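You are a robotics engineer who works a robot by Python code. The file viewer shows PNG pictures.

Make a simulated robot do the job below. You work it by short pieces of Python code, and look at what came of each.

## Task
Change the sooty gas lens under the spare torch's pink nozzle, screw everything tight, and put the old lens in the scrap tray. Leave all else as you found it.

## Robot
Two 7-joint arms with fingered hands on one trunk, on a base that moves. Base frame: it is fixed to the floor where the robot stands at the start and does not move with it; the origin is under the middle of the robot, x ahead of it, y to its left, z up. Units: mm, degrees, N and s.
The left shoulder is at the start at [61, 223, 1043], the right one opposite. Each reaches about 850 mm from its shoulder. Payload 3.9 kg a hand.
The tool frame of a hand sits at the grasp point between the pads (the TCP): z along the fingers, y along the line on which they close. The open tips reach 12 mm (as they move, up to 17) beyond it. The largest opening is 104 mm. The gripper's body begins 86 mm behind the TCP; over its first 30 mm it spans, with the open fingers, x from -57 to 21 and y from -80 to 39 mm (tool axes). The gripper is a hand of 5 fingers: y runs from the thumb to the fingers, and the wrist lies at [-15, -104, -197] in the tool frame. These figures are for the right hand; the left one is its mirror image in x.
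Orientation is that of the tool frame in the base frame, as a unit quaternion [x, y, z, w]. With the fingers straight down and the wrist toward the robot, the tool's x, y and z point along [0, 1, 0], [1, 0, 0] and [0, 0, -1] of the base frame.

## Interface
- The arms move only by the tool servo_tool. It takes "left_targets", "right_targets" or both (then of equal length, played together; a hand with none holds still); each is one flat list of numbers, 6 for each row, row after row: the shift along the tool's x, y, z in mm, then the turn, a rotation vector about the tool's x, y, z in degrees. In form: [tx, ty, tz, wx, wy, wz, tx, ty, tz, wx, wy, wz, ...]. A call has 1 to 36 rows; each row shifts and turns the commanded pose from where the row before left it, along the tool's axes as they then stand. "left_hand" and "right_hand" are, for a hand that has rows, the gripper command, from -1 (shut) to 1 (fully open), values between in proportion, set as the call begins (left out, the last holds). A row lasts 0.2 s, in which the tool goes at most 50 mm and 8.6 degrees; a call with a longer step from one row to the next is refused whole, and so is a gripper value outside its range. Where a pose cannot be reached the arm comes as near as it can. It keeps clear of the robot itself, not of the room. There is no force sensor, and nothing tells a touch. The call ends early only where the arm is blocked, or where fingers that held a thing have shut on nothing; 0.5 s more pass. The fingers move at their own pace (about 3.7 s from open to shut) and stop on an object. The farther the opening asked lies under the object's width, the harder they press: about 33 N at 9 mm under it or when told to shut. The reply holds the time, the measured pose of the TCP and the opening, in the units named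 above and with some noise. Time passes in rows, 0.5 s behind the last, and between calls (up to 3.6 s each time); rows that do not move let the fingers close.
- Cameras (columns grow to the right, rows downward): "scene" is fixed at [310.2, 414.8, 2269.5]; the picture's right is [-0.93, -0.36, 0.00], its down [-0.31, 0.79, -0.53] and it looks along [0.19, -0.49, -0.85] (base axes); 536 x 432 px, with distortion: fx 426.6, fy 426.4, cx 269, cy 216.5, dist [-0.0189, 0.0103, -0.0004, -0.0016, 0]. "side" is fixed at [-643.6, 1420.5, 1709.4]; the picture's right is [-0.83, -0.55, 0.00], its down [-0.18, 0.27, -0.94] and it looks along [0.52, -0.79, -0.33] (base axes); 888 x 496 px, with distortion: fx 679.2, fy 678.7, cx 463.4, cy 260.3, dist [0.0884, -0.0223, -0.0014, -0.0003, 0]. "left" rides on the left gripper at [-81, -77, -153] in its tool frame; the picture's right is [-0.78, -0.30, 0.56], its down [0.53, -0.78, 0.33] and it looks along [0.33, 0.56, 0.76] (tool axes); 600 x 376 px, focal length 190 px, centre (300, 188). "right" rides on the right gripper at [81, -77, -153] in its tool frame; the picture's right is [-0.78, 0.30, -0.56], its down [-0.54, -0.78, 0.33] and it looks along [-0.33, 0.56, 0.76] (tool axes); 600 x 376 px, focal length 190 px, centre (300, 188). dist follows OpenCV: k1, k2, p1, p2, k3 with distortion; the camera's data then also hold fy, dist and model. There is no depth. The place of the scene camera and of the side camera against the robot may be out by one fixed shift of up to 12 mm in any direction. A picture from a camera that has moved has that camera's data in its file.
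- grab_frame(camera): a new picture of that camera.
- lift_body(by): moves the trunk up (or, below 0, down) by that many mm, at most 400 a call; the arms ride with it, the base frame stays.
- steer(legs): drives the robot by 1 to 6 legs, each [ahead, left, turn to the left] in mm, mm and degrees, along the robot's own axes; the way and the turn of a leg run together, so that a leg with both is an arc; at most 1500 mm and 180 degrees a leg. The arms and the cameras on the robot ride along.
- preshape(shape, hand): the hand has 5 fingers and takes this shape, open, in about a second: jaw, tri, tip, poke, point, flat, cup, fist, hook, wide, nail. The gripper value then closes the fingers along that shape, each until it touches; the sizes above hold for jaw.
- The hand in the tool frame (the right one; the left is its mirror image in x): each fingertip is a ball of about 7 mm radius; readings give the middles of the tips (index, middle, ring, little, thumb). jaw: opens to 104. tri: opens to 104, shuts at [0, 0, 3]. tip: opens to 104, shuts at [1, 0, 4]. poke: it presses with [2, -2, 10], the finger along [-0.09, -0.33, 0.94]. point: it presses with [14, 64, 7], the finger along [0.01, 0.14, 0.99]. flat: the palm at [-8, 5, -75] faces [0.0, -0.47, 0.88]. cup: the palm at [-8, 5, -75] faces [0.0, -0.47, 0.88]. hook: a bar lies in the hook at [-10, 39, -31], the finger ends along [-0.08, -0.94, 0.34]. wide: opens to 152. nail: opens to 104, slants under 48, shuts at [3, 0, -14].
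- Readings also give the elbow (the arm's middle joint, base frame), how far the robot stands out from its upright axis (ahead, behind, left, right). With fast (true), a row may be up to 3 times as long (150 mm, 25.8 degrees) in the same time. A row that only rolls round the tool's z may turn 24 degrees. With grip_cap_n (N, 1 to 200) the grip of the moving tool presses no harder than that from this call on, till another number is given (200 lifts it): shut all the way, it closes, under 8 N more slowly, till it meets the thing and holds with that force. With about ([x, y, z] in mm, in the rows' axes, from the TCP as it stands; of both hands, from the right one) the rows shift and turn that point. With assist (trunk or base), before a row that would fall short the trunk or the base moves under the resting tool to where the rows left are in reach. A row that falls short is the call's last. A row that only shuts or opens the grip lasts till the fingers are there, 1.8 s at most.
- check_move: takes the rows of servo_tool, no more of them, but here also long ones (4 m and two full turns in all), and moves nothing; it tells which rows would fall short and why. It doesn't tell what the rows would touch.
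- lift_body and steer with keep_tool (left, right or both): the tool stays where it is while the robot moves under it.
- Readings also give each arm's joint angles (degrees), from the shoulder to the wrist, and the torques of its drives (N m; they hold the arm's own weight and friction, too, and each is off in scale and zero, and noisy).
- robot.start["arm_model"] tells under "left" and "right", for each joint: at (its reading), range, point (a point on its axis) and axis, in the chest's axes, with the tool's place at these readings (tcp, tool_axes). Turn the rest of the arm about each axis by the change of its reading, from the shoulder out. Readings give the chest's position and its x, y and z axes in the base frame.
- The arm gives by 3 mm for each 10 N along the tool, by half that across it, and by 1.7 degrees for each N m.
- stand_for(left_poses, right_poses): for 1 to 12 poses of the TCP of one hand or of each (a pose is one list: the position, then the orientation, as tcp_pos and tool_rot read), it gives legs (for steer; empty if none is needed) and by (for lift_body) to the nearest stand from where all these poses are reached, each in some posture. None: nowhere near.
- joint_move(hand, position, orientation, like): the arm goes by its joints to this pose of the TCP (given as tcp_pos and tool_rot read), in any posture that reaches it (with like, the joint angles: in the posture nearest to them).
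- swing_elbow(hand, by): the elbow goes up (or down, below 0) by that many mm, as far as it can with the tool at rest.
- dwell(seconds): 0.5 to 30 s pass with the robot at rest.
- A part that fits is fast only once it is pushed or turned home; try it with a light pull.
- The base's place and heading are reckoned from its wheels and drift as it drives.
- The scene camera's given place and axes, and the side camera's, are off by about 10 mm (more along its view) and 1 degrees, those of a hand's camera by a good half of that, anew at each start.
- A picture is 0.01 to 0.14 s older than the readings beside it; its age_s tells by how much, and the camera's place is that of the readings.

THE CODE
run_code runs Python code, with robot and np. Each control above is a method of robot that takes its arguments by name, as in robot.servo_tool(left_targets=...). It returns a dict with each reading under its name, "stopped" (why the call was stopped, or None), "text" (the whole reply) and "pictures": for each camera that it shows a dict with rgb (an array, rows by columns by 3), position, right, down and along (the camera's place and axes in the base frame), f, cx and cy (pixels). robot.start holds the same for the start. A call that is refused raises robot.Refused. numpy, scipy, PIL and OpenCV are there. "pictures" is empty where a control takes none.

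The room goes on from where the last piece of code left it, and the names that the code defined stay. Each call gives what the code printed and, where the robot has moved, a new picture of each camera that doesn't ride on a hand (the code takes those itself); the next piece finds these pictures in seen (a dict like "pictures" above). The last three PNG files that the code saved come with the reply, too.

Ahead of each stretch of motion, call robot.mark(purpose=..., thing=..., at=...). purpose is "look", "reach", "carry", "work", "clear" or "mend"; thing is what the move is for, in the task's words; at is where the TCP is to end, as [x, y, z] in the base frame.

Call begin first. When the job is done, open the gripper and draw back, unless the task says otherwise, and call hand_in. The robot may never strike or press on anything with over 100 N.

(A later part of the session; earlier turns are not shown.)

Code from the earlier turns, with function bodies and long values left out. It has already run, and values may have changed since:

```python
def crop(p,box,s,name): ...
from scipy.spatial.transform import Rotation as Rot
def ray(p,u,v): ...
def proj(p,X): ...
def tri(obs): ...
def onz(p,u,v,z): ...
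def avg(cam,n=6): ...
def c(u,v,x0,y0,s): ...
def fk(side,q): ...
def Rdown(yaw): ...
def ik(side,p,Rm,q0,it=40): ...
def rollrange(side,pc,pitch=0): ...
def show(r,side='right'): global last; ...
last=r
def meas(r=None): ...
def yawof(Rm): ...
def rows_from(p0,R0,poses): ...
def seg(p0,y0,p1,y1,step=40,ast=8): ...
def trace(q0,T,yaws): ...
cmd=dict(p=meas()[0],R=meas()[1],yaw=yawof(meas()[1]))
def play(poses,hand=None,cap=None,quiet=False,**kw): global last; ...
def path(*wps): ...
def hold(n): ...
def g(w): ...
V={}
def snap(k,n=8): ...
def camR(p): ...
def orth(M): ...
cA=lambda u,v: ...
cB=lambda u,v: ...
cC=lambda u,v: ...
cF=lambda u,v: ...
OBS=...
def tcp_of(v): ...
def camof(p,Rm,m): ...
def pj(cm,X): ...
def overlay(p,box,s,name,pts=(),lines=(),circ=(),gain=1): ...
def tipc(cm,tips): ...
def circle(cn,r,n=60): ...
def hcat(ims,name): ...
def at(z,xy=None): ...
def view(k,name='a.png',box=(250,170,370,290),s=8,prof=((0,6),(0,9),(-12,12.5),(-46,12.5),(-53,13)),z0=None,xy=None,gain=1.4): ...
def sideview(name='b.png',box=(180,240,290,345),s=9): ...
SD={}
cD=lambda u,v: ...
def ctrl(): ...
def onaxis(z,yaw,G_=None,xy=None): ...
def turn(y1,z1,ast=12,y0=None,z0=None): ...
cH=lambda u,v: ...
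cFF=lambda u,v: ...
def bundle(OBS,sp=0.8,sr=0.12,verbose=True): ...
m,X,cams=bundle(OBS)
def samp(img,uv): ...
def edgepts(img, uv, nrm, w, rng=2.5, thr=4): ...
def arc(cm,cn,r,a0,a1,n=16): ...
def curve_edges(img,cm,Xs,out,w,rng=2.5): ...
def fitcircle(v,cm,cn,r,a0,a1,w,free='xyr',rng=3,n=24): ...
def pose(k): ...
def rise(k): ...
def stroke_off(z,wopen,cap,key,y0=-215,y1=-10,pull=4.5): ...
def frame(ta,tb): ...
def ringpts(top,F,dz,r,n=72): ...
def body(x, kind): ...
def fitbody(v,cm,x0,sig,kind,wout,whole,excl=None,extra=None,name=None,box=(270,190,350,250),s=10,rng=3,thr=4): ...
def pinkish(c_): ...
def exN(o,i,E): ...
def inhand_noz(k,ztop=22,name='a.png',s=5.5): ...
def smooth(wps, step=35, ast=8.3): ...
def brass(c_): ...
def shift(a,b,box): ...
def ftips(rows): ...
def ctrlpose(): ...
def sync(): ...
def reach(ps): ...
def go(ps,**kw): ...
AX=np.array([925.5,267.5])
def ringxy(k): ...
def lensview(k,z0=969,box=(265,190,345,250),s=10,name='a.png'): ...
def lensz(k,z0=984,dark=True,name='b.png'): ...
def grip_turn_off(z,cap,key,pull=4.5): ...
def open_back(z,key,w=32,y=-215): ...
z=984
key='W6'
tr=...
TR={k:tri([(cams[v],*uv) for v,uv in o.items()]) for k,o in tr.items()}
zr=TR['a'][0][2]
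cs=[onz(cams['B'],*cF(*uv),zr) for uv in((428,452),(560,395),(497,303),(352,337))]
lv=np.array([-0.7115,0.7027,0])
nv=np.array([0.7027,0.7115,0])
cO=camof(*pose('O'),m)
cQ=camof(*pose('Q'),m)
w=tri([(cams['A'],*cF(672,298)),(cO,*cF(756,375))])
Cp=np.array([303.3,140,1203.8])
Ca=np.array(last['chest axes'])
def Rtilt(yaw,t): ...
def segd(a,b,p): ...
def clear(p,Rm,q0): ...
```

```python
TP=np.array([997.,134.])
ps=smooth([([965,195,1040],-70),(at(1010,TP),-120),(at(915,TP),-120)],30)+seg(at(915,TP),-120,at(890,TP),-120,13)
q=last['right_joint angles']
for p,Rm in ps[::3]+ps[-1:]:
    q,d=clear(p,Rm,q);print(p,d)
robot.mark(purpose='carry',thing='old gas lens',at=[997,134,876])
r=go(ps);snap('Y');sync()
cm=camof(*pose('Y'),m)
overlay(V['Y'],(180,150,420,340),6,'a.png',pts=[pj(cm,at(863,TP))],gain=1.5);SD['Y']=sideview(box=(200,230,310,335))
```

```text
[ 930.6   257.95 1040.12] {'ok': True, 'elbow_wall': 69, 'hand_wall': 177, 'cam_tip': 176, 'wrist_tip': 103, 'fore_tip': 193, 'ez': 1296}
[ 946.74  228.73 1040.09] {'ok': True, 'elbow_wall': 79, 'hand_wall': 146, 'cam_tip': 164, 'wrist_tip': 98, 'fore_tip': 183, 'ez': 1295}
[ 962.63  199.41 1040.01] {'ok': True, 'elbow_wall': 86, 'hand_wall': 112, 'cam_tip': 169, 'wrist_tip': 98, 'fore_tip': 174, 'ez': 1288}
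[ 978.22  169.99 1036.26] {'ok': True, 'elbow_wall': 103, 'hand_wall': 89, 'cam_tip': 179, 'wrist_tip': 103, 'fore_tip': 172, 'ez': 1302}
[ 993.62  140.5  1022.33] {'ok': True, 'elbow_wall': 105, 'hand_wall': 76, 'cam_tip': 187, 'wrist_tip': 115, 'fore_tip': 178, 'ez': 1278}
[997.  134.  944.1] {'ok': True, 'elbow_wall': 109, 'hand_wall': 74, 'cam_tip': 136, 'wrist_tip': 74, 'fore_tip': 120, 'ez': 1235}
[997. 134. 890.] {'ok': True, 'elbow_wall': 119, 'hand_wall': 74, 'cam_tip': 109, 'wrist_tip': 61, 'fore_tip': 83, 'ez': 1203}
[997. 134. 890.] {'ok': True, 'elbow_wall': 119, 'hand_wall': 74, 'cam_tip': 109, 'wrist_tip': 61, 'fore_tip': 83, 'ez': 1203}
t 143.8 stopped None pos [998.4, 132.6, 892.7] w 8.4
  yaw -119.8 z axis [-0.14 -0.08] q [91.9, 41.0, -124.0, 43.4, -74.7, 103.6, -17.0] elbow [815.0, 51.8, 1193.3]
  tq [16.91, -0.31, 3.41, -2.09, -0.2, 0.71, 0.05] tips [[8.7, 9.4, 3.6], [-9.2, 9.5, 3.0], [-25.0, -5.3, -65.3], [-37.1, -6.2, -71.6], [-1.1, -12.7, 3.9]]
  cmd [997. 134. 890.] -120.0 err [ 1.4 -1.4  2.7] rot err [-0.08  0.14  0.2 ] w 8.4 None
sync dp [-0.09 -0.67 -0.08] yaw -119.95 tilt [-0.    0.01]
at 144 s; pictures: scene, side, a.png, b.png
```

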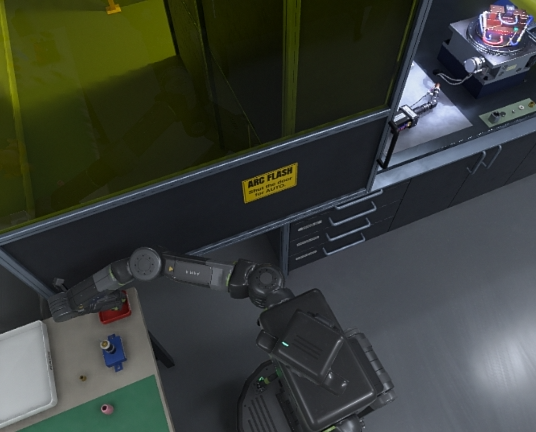

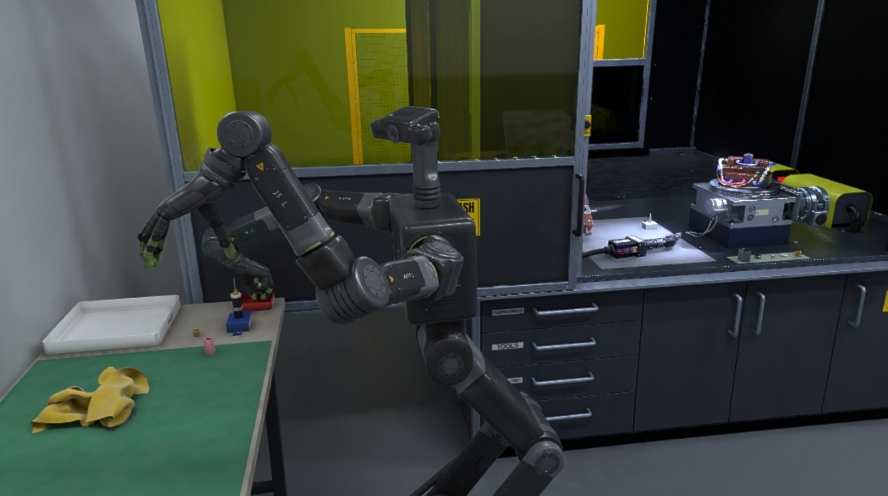

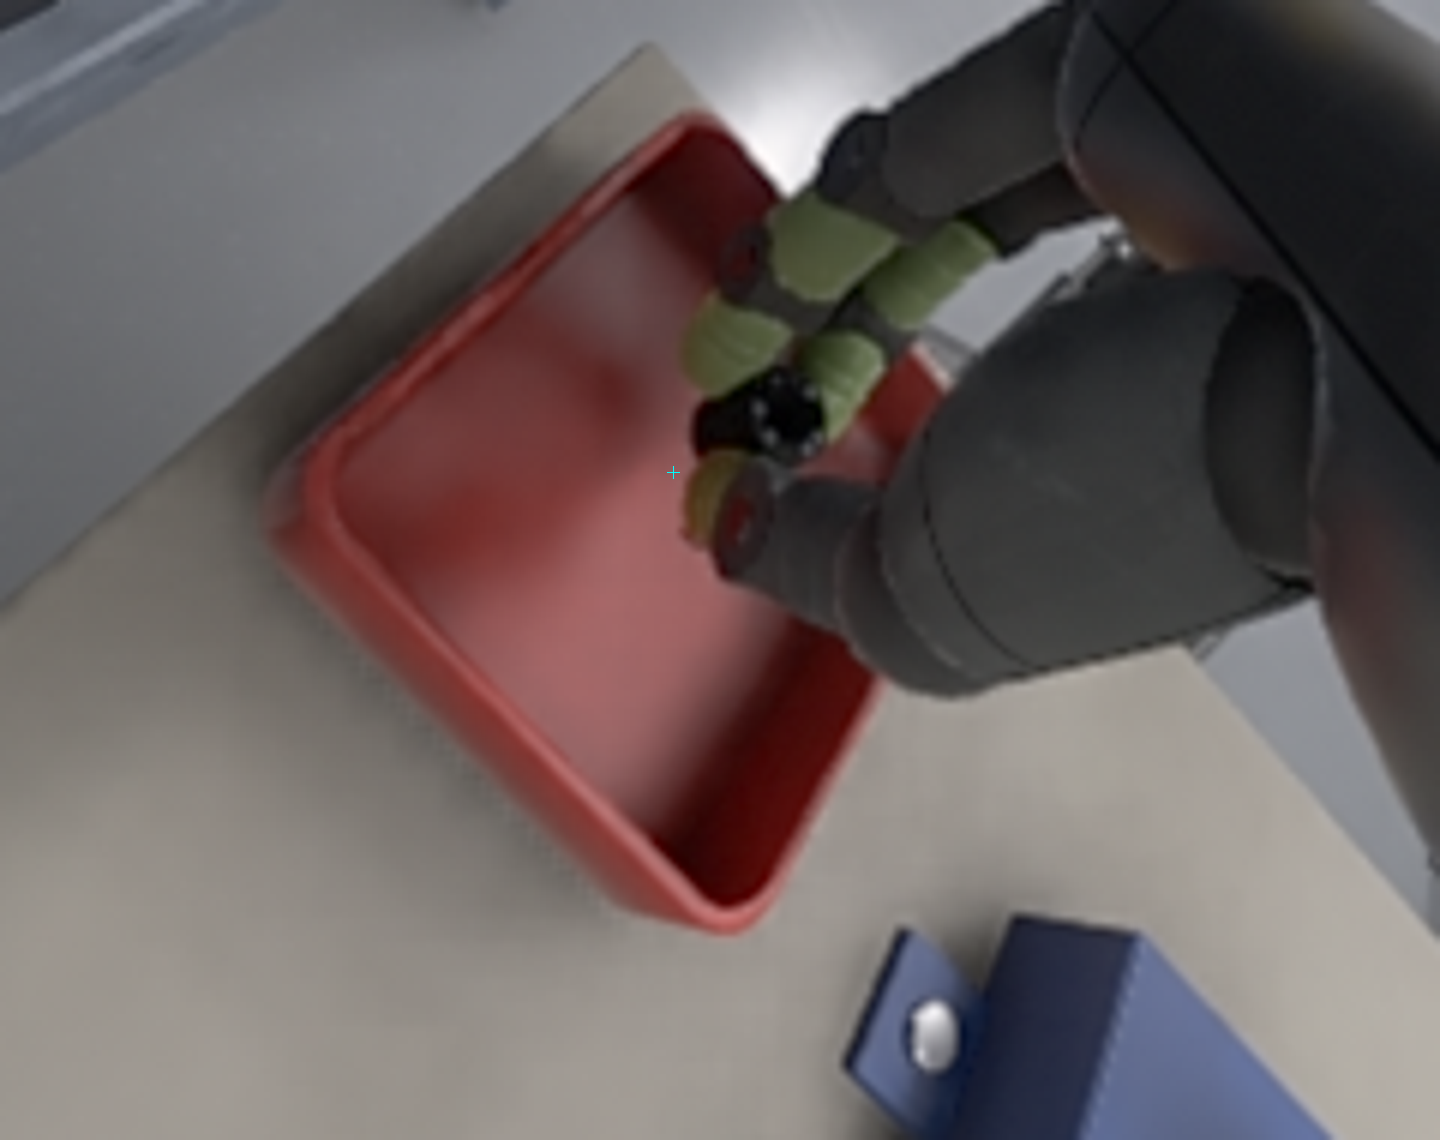

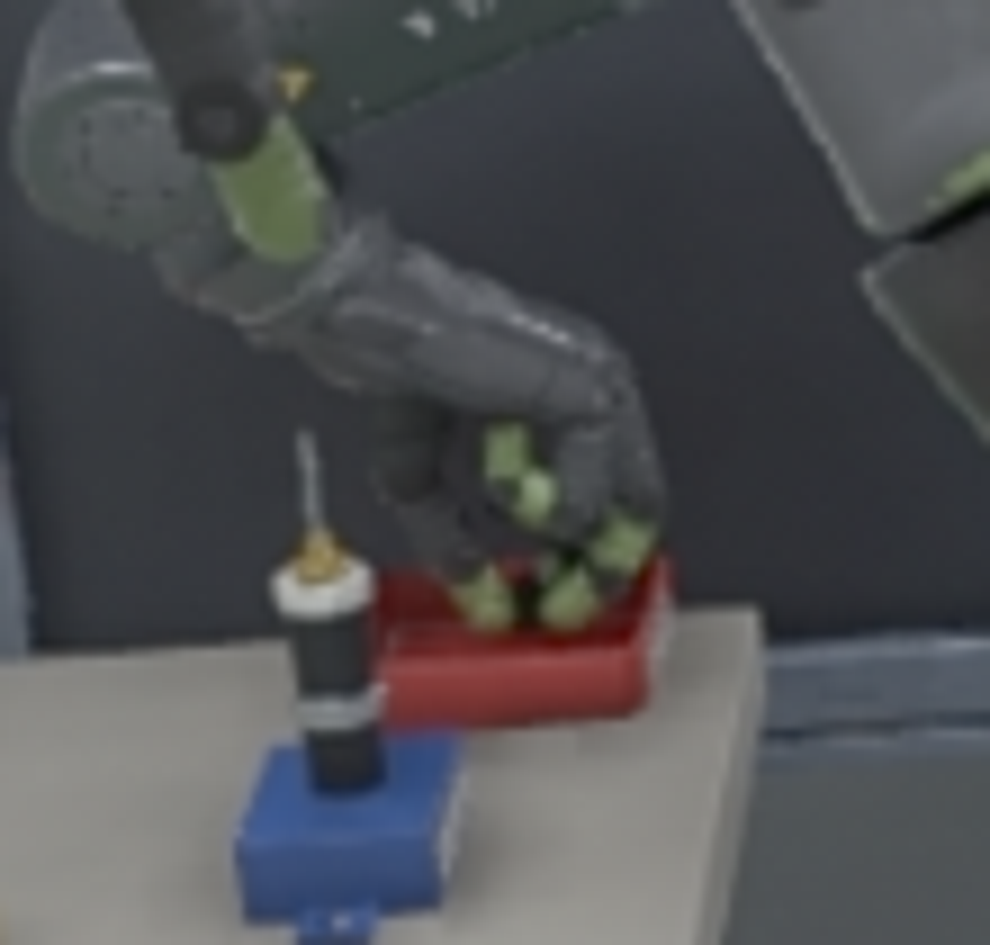

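```python
TP=np.array([1003.,141.])
robot.mark(purpose='carry',thing='old gas lens',at=[1003,141,875])
r=go(path((at(874.5,TP),-120,6)))
robot.mark(purpose='clear',thing='old gas lens',at=[1003,141,930])
r=play(hold(4),hand=g(24));snap('Z');sync()
overlay(V['Z'],(220,160,400,310),6,'a.png',gain=1.5)
LP=np.array([977.3,372.3])
ps=smooth([(at(930,TP),-120),([1001,143,1020],-112),([985,230,1065],-65),([978,350,1030],-15),(at(960,LP),-10),(at(905,LP),-10)],35)
q=last['right_joint angles']
for p,Rm in ps[::2]+ps[-1:]:
    q,d=clear(p,Rm,q);print(p,round(yawof(Rm)),d,'tip in tool',(Rm.T@(at(1015)-p)).round(0))
print(len(ps),reach(ps+[(at(872,LP),Rdown(-10))]))
```

```text
t 145.1 stopped None pos [1002.7, 141.0, 875.6] w 8.5
  yaw -119.8 z axis [-0.14 -0.08] q [88.2, 37.2, -123.4, 36.1, -74.2, 103.0, -19.9] elbow [816.1, 72.5, 1178.2]
  tq [16.15, -0.23, 2.02, -1.8, -0.11, 0.37, -0.02] tips [[8.7, 9.4, 3.6], [-9.2, 9.5, 3.0], [-25.0, -5.3, -65.3], [-37.1, -6.2, -71.6], [-1.1, -12.7, 3.9]]
  cmd [1003.   141.   874.5] -120.0 err [-0.3  0.   1.1] rot err [-0.08  0.14  0.2 ] w 8.5 None
t 147.2 stopped None pos [1002.9, 141.3, 875.4] w 28.4
  yaw -119.8 z axis [-0.14 -0.08] q [88.2, 37.2, -123.4, 36.1, -74.2, 102.9, -19.8] elbow [809.9, 70.5, 1176.4]
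  tq [17.16, -0.31, 2.38, -1.56, -0.22, 0.42, 0.0] tips [[8.5, 18.9, 4.1], [-9.6, 18.8, 4.2], [-24.9, -6.8, -54.7], [-36.0, -7.6, -61.9], [0.2, -23.1, 2.4]]
  cmd [1003.   141.   874.5] -120.0 err [-0.1  0.3  0.9] rot err [-0.08  0.14  0.2 ] w 28.4 None
sync dp [ 0.13  0.04 -0.47] yaw -120.0 tilt [ 0.01 -0.05]
[1003.08  141.    908.3 ] -120 {'ok': True, 'elbow_wall': 120, 'hand_wall': 75, 'cam_tip': 118, 'wrist_tip': 64, 'fore_tip': 94, 'ez': 1198} tip in tool [-130.  -71. -107.]
[1002.42  141.48  976.83] -118 {'ok': True, 'elbow_wall': 108, 'hand_wall': 73, 'cam_tip': 157, 'wrist_tip': 89, 'fore_tip': 144, 'ez': 1238} tip in tool [-127.  -76.  -38.]
[ 999.01  149.08 1033.91] -106 {'ok': True, 'elbow_wall': 109, 'hand_wall': 70, 'cam_tip': 192, 'wrist_tip': 119, 'fore_tip': 183, 'ez': 1286} tip in tool [-103.  -93.   19.]
[ 992.78  178.24 1053.8 ] -90 {'ok': True, 'elbow_wall': 116, 'hand_wall': 84, 'cam_tip': 199, 'wrist_tip': 121, 'fore_tip': 192, 'ez': 1305} tip in tool [-67. -89.  39.]
[ 987.18  211.97 1063.44] -74 {'ok': True, 'elbow_wall': 124, 'hand_wall': 105, 'cam_tip': 203, 'wrist_tip': 122, 'fore_tip': 199, 'ez': 1317} tip in tool [-43. -71.  48.]
[ 983.61  246.3  1064.23] -57 {'ok': True, 'elbow_wall': 131, 'hand_wall': 130, 'cam_tip': 205, 'wrist_tip': 121, 'fore_tip': 203, 'ez': 1323} tip in tool [-37. -49.  49.]
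[ 981.23  282.17 1058.58] -41 {'ok': True, 'elbow_wall': 136, 'hand_wall': 159, 'cam_tip': 204, 'wrist_tip': 118, 'fore_tip': 203, 'ez': 1324} tip in tool [-48. -32.  44.]
[ 979.2   321.18 1046.54] -25 {'ok': True, 'elbow_wall': 142, 'hand_wall': 186, 'cam_tip': 199, 'wrist_tip': 113, 'fore_tip': 198, 'ez': 1319} tip in tool [-71. -26.  32.]
[ 977.58  362.69 1006.62] -12 {'ok': True, 'elbow_wall': 156, 'hand_wall': 215, 'cam_tip': 175, 'wrist_tip': 93, 'fore_tip': 170, 'ez': 1298} tip in tool [-104.  -31.   -8.]
[977.3  372.3  939.27] -10 {'ok': True, 'elbow_wall': 167, 'hand_wall': 221, 'cam_tip': 128, 'wrist_tip': 55, 'fore_tip': 118, 'ez': 1264} tip in tool [-112.  -33.  -76.]
[977.3 372.3 905. ] -10 {'ok': True, 'elbow_wall': 172, 'hand_wall': 221, 'cam_tip': 109, 'wrist_tip': 45, 'fore_tip': 94, 'ez': 1245} tip in tool [-112.  -33. -110.]
20 every row is in reach
at 147 s; pictures: scene, side, a.png
```

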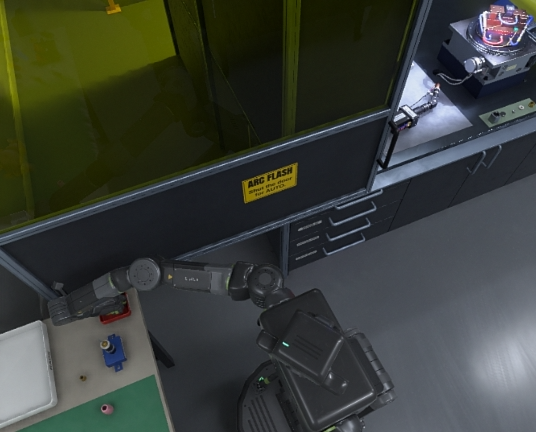

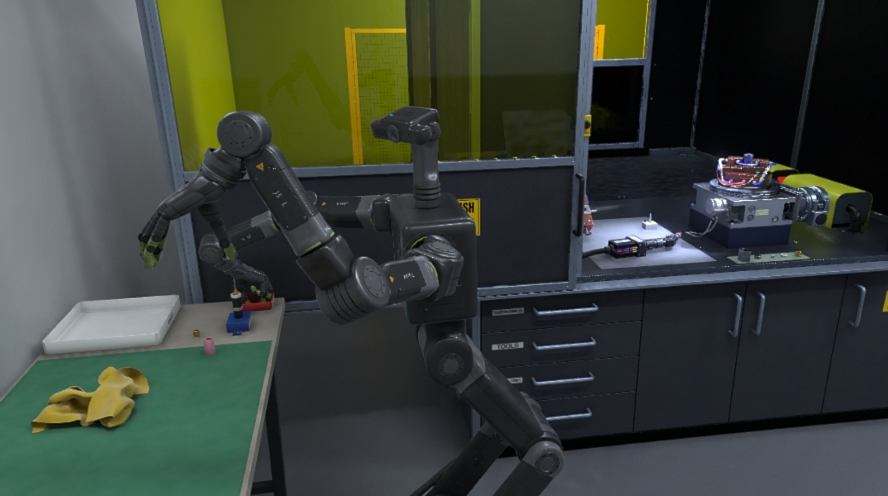

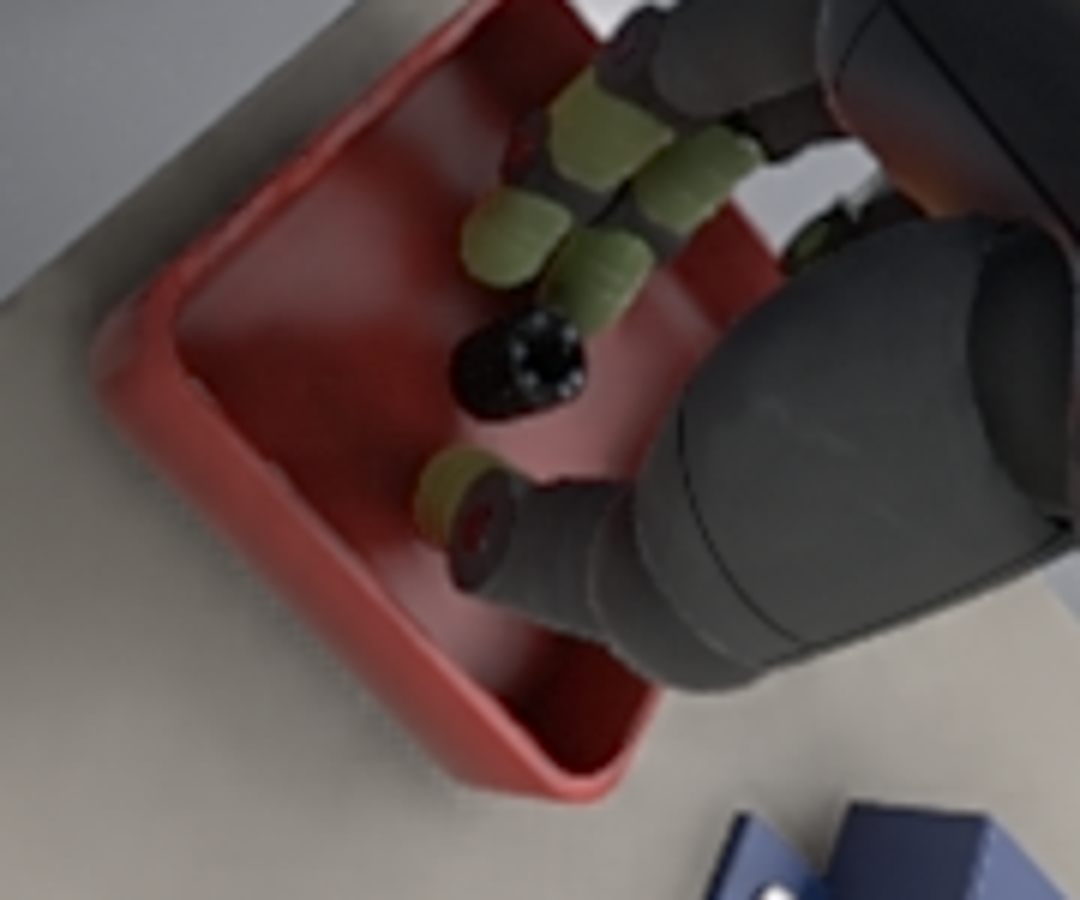

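```python
robot.mark(purpose='reach',thing='new gas lens',at=[977,372,873])
ps=smooth([(at(930,TP),-120),([1001,143,1020],-112),([985,230,1062],-65),([978,350,1030],-15),(at(960,LP),-10),(at(895,LP),-10)],35)
r=go(ps,hand=g(34));snap('a1');sync();print(pose('a1')[0])
def newlens(k,z=876.3,xy=None,sig=(3,3,.01),name='a.png',s=14,box=(270,200,330,245)):
    p,Rm=pose(k);cm=camof(p,Rm,m);xy=LP if xy is None else xy
    ex=lambda o,i,E:(o[:,1]>1.05*o[:,0])|(o.mean(1)<50)
    x,sd,im=fitbody(V[k],cm,[*xy,z,0,0,7.8,15,4],[*sig,0,0,.3,1,.5],'lens',(-.3,-.2,1.2),(1,0,0),ex,name=name,box=box,s=s)
    print(k,x,sd,'in tool',Rm.T@(x[:3]-p));hcat([overlay(V[k],box,s,name,gain=1.3),im],name);return x
x=newlens('a1')
```

```text
t 151.8 stopped None pos [975.0, 372.3, 895.5] w 34.0
  yaw -10.0 z axis [-0.01 -0.16] q [98.2, 30.0, -125.4, 70.6, -112.5, 68.3, -72.9] elbow [801.5, 111.7, 1225.4]
  tq [18.37, -1.15, 4.57, -1.81, -0.74, 0.23, 0.06] tips [[9.6, 23.5, 4.1], [-8.5, 24.1, 4.6], [-24.9, -6.8, -54.7], [-36.0, -7.6, -61.9], [-1.1, -24.5, 3.5]]
  cmd [977.3 372.3 895. ] -10.0 err [-2.3  0.   0.5] rot err [-0.16  0.01  0.02] w 34.0 None
sync dp [-0.52  0.01  1.33] yaw -9.94 tilt [-0.02  0.03]
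[974.74 372.28 895.54]
a1 [977.66 373.39 876.3    0.     0.     8.02  16.15   4.07] [0.08 0.1  0.01 0.   0.   0.07 0.34 0.09] in tool [ 1.65  2.66 19.24]
at 152 s; pictures: scene, side, a.png
```

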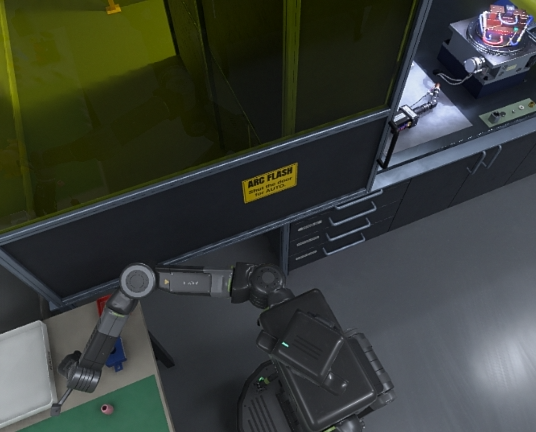

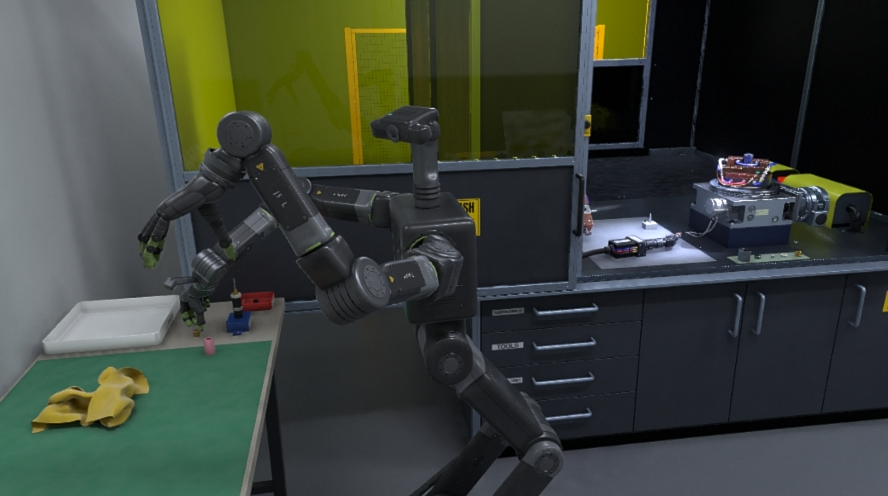

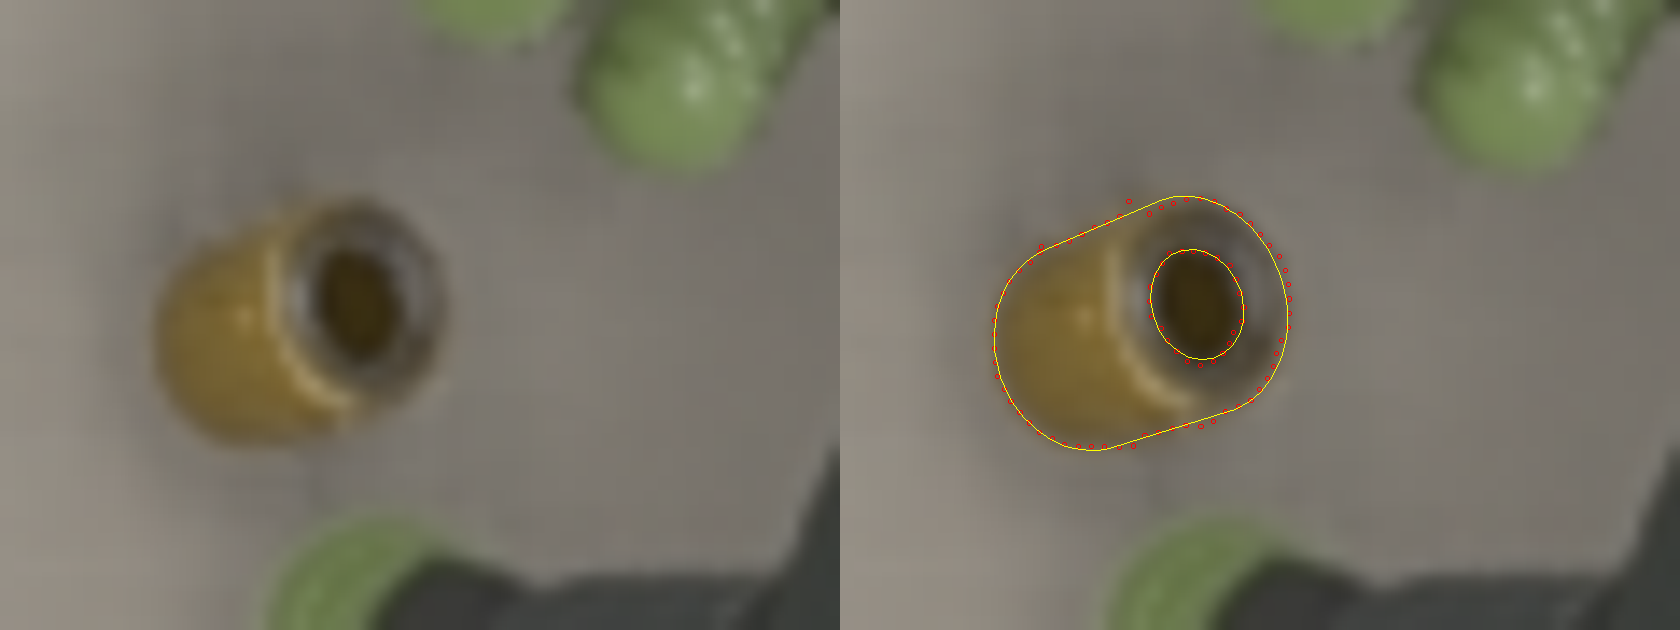

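```python
r=go(path(([978.2,373.7,873.5],-10,8)));snap('a2');sync();print(pose('a2')[0])
x=newlens('a2',z=877,xy=[977.4,373.5],box=(278,195,338,245))
obs=[]
for k in('H','O','X','a1','a2'):
    cm=camof(*pose(k),m);xx,sd,_=fitbody(V[k],cm,[977.4,373,877,0,0,8,16,4],[3,3,.01,0,0,.1,.1,.3],'lens',(-.3,-.2,1.2),(1,0,0));obs.append((cm,*pj(cm,xx[:3])));print(k,xx[:3])
obs+=[(cams[v],*uv) for v,uv in OBS['lens'].items() if v in 'BCDF']
print(tri(obs))
```

```text
t 152.7 stopped None pos [978.4, 375.2, 872.3] w 34.0
  yaw -10.0 z axis [ 0.15 -0.18] q [95.1, 28.5, -125.5, 67.3, -113.2, 66.3, -72.7] elbow [797.8, 117.8, 1213.2]
  tq [18.45, -1.46, 3.96, -1.97, -0.56, 0.19, 0.02] tips [[9.6, 23.5, 4.1], [-8.5, 24.1, 4.6], [-24.9, -6.8, -54.7], [-36.0, -7.6, -61.9], [-1.1, -24.5, 3.5]]
  cmd [978.2 373.7 873.5] -10.0 err [ 0.2  1.5 -1.2] rot err [-0.18 -0.15  0.02] w 34.0 None
sync dp [ 0.2  -0.   -0.18] yaw -9.99 tilt [0.01 0.01]
[978.14 375.87 872.61]
a2 [976.63 375.65 877.     0.     0.     7.74  14.11   5.42] [0.1  0.13 0.01 0.   0.   0.09 0.32 0.12] in tool [-0.5  -1.43 -4.39]
H [977.3  372.27 877.  ]
O [978.18 372.49 877.  ]
X [977.64 372.95 877.  ]
a1 [977.38 373.8  877.  ]
a2 [977.7  374.21 877.  ]
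(array([977.4 , 372.84, 876.73]), [0.6, 0.9, 0.3, 0.7, 1.2, 0.6, 0.4, 0.9, 1.0])
at 153 s; pictures: scene, side, a.png
```

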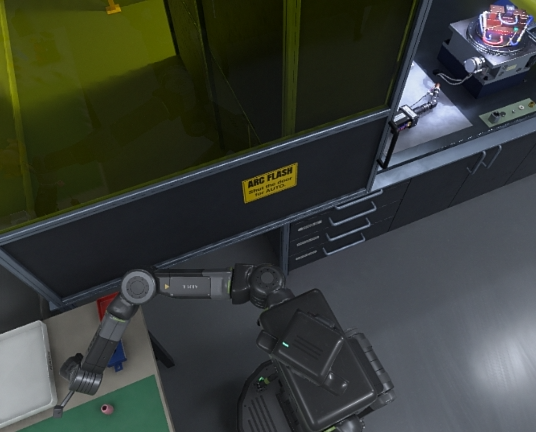

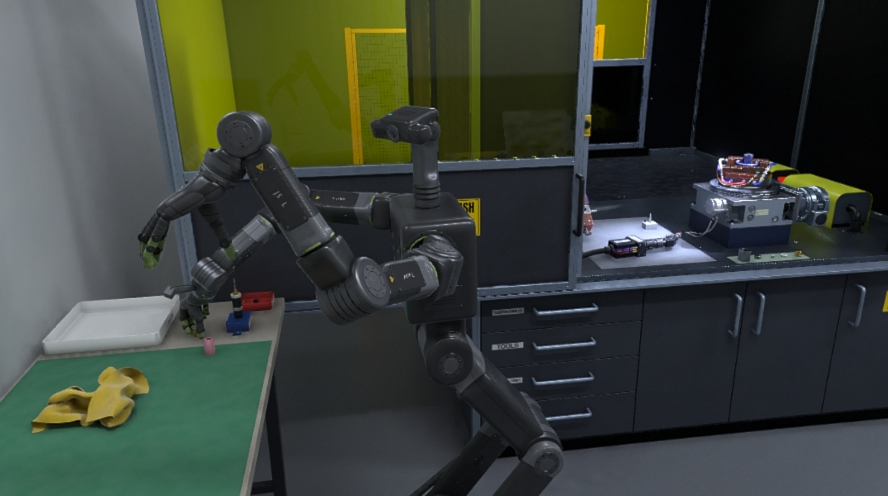

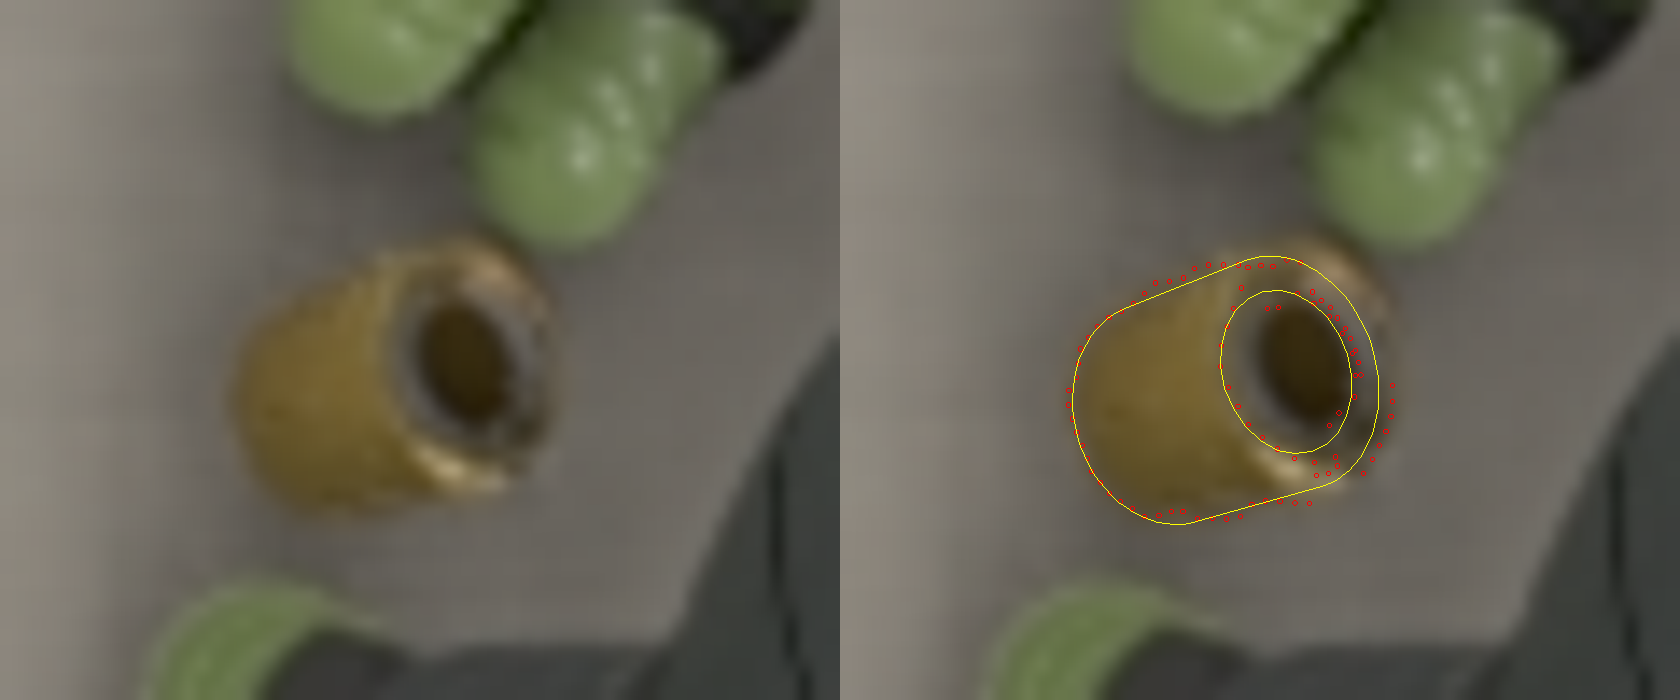

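```python
p1=cmd['p']+[-0.6,-1.1,0.2]
r=play([(p1,Rdown(-10))]*7,hand=-1,cap=10);snap('a3');sync();print(pose('a3')[0])
def held_lens(k,ztop=4.3,name='a.png',s=14,box=(278,195,338,245),G_=(-0.3,0.5,3.7)):
    p,Rm=pose(k);cm=camof(p,Rm,m);gp=p+Rm@np.array(G_)
    def ex(x):
        a=frame(x[3],x[4])[:,2];q=x[:3]+a*(gp[2]-x[2])/a[2];return (q-gp)[:2]/0.6
    exl=lambda o,i,E:(i[:,1]>0.95*i[:,0])|((E[:,1]>222.5)&(E[:,0]<309))
    x,sd,im=fitbody(V[k],cm,[gp[0],gp[1],p[2]+ztop,0,0,8,16,4],[5,5,2,8,8,0,0,.1],'lens',(-1,.7,.5),(0.5,0,.5),exl,ex,name=name,s=s,box=box,rng=2.5)
    a=frame(x[3],x[4])[:,2]
    print(k,'top-tcp',x[:3]-p,'bottom-tcp',x[:3]-16*a-p,'tilt',x[3:5],'sd',sd[:5])
    hcat([overlay(V[k],box,s,name,gain=1.3),im],name)
    return x,x[:3]-16*a-p
held_lens('a3')
```

```text
t 154.6 stopped None pos [976.0, 373.3, 872.6] w 9.9
  yaw -10.0 z axis [ 0.15 -0.18] q [95.2, 28.7, -125.6, 67.7, -113.3, 66.4, -72.4] elbow [802.2, 120.8, 1214.1]
  tq [18.94, -0.96, 4.04, -2.29, -0.73, 0.22, 0.08] tips [[9.3, 9.9, 4.2], [-8.6, 11.7, 4.0], [-24.5, -6.8, -58.4], [-36.2, -8.0, -65.5], [1.0, -13.1, 1.7]]
  cmd [977.8  372.6  873.52] -10.0 err [-1.8   0.7  -0.92] rot err [-0.18 -0.15  0.02] w 9.9 None
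sync dp [ 0.09  0.   -0.92] yaw -10.01 tilt [0. 0.]
[976.15 373.46 872.43]
a3 top-tcp [ 1.98 -2.94  2.5 ] bottom-tcp [ -2.38   1.73 -12.16] tilt [ 16.06 -17.21] sd [0.31 0.47 0.64 1.48 1.77]
at 155 s; pictures: scene, side, a.png
```

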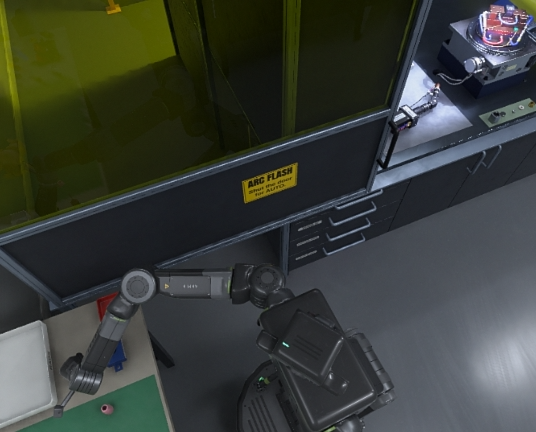

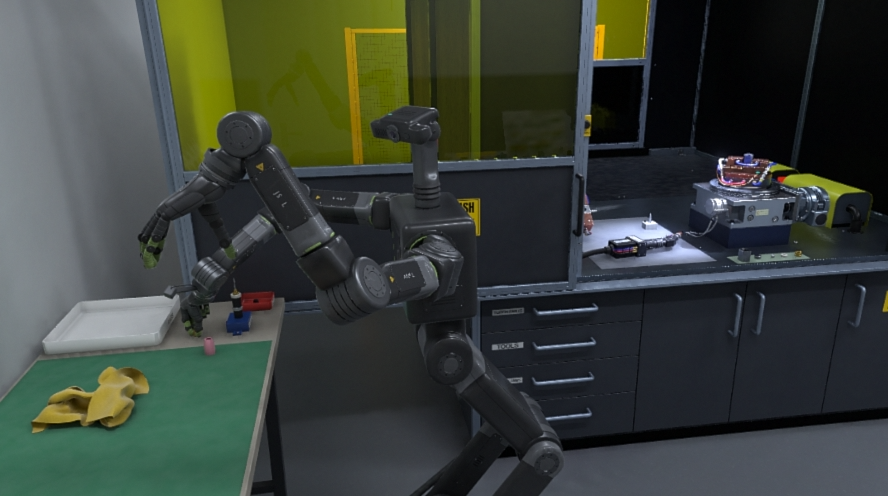

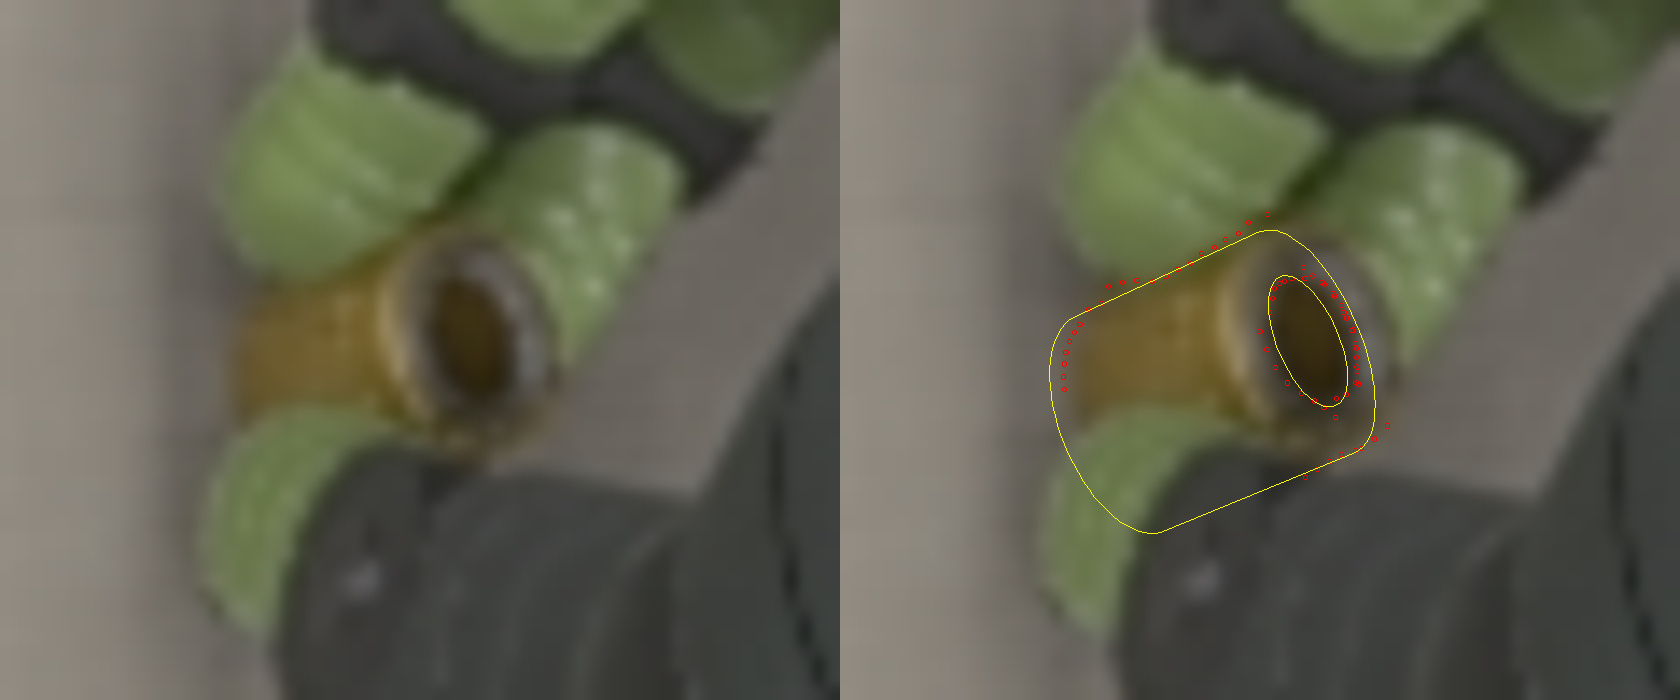

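```python
robot.mark(purpose='carry',thing='new gas lens',at=[925,268,984])
p0=cmd['p'].copy()
ps=seg(p0,-10,p0+[0,0,16],-10,8)
save=dict(cmd);cmd['p']=ps[-1][0]
ps+=smooth([(p0+[0,0,120],-10),([968,352,1042],-10),([935,288,1048],-10),(onaxis(1040,-10),-10)],30)+seg(onaxis(1040,-10),-10,onaxis(1032,-10),-10,5)
cmd.update(save)
r=go(ps);snap('b1');sync();print(pose('b1')[0]);lensview('b1',box=(260,190,340,250),s=10)
hcat([overlay(V[k],(283,200,328,240),12,'b.png',gain=1.3) for k in('a2','a3','b1')],'b.png')
SD['b1']=sideview('c.png',box=(205,245,265,315),s=12)
```

```text
t 157.8 stopped None pos [925.1, 266.9, 1033.3] w 8.8
  yaw -10.0 z axis [ 0.15 -0.18] q [119.7, 51.7, -123.3, 103.6, -111.7, 85.5, -73.6] elbow [799.9, -25.0, 1298.2]
  tq [13.76, -5.06, 5.45, -1.78, -0.73, 0.22, 0.01] tips [[9.4, 9.9, 3.9], [-8.6, 10.7, 4.0], [-25.0, -3.9, -65.7], [-36.3, -6.1, -70.8], [-0.5, -12.8, 3.2]]
  cmd [ 925.16  267.86 1032.  ] -10.0 err [-0.06 -0.96  1.3 ] rot err [-0.18 -0.15  0.02] w 8.8 None
sync dp [-0.2  -0.31  0.13] yaw -10.01 tilt [0.01 0.04]
[ 924.98  267.11 1033.37]
b1 axis [925.62 267.66] axis in tool [0.65 0.53] z 1033.37
at 158 s; pictures: scene, side, a.png, b.png, c.png
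```

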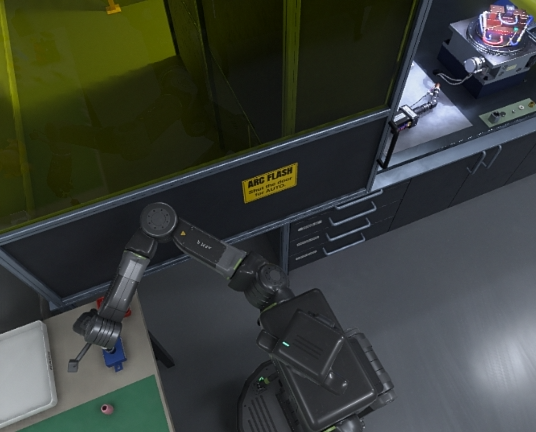

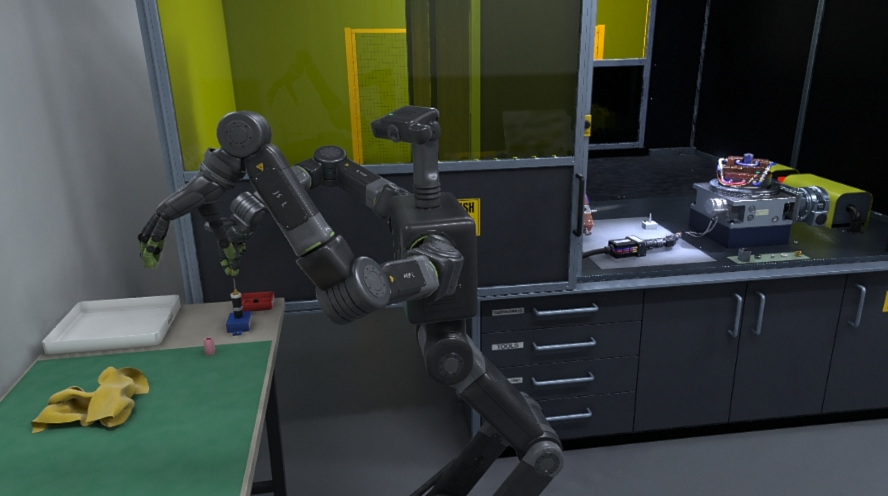

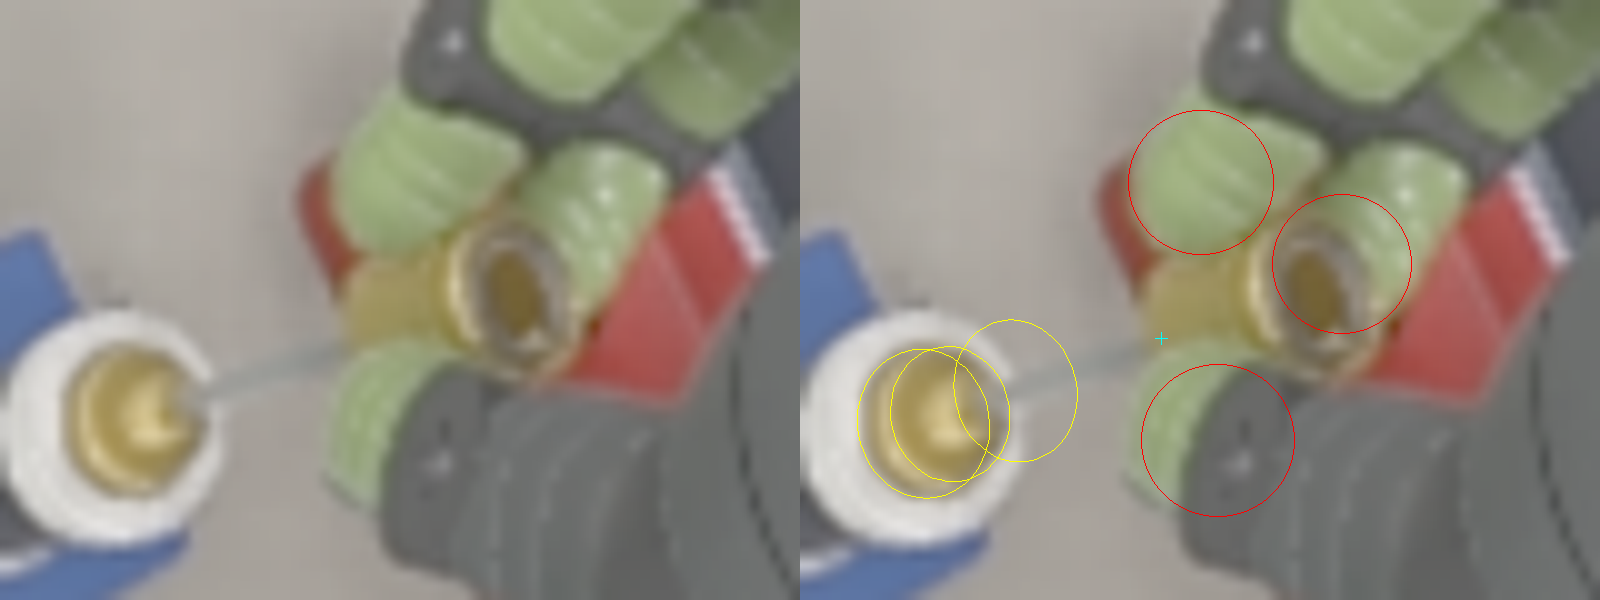

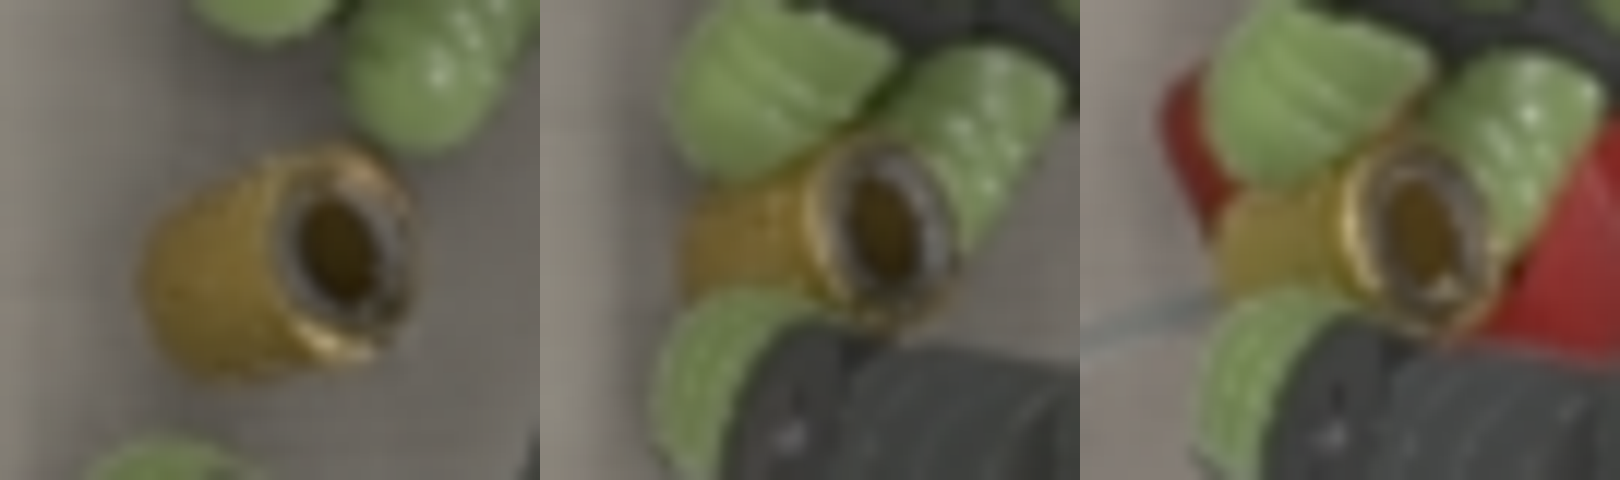

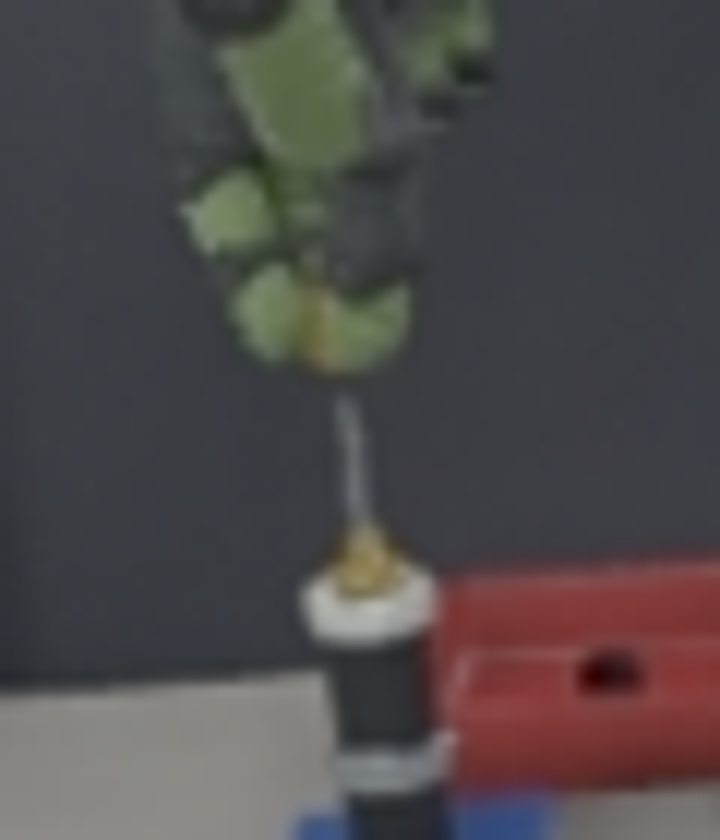

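```python
def ideal(k,top,ta=0,tb=0,box=(283,200,328,240),s=18,name='a.png'):
    cm=camof(*pose(k),m);F=frame(ta,tb);cl=lambda P_:pj(cm,np.vstack([P_,P_[:1]]))
    return overlay(V[k],box,s,name,lines=[cl(ringpts(top,F,0,8)),cl(ringpts(top,F,0,4)),cl(ringpts(top,F,-16,8))],gain=1.3)
def holec(k,z):
    p,Rm=pose(k);cm=camof(p,Rm,m);return fitcircle(V[k],cm,[p[0],p[1]-0.7,z],4,-175,175,(0,0,1),'xyr',rng=2,n=36)
for k in('a2','a3','b1'):
    h=holec(k,pose(k)[0][2]+4.3);print(k,h,h[0][:3]-pose(k)[0])
a=ringxy('b1');print(a)
hcat([ideal('a2',holec('a2',876.9)[0][:3]),ideal('b1',at(1033.37+4.3,a))],'a.png')
hcat([ideal('b1',holec('b1',1037.7)[0][:3],name='b.png'),ideal('b1',holec('b1',1037.7)[0][:3],-4,-4,name='b.png')],'b.png')
```

```text
a2 (array([977.69, 374.11, 876.91,   4.05]), 36, 0.12) [-0.45 -1.76  4.3 ]
a3 (array([977.54, 371.5 , 876.73,   3.93]), 36, 0.18) [ 1.39 -1.96  4.3 ]
b1 (array([ 925.8 ,  266.78, 1037.67,    4.55]), 36, 0.57) [ 0.82 -0.33  4.3 ]
[925.62 267.66]
at 158 s; pictures: a.png, b.png
```

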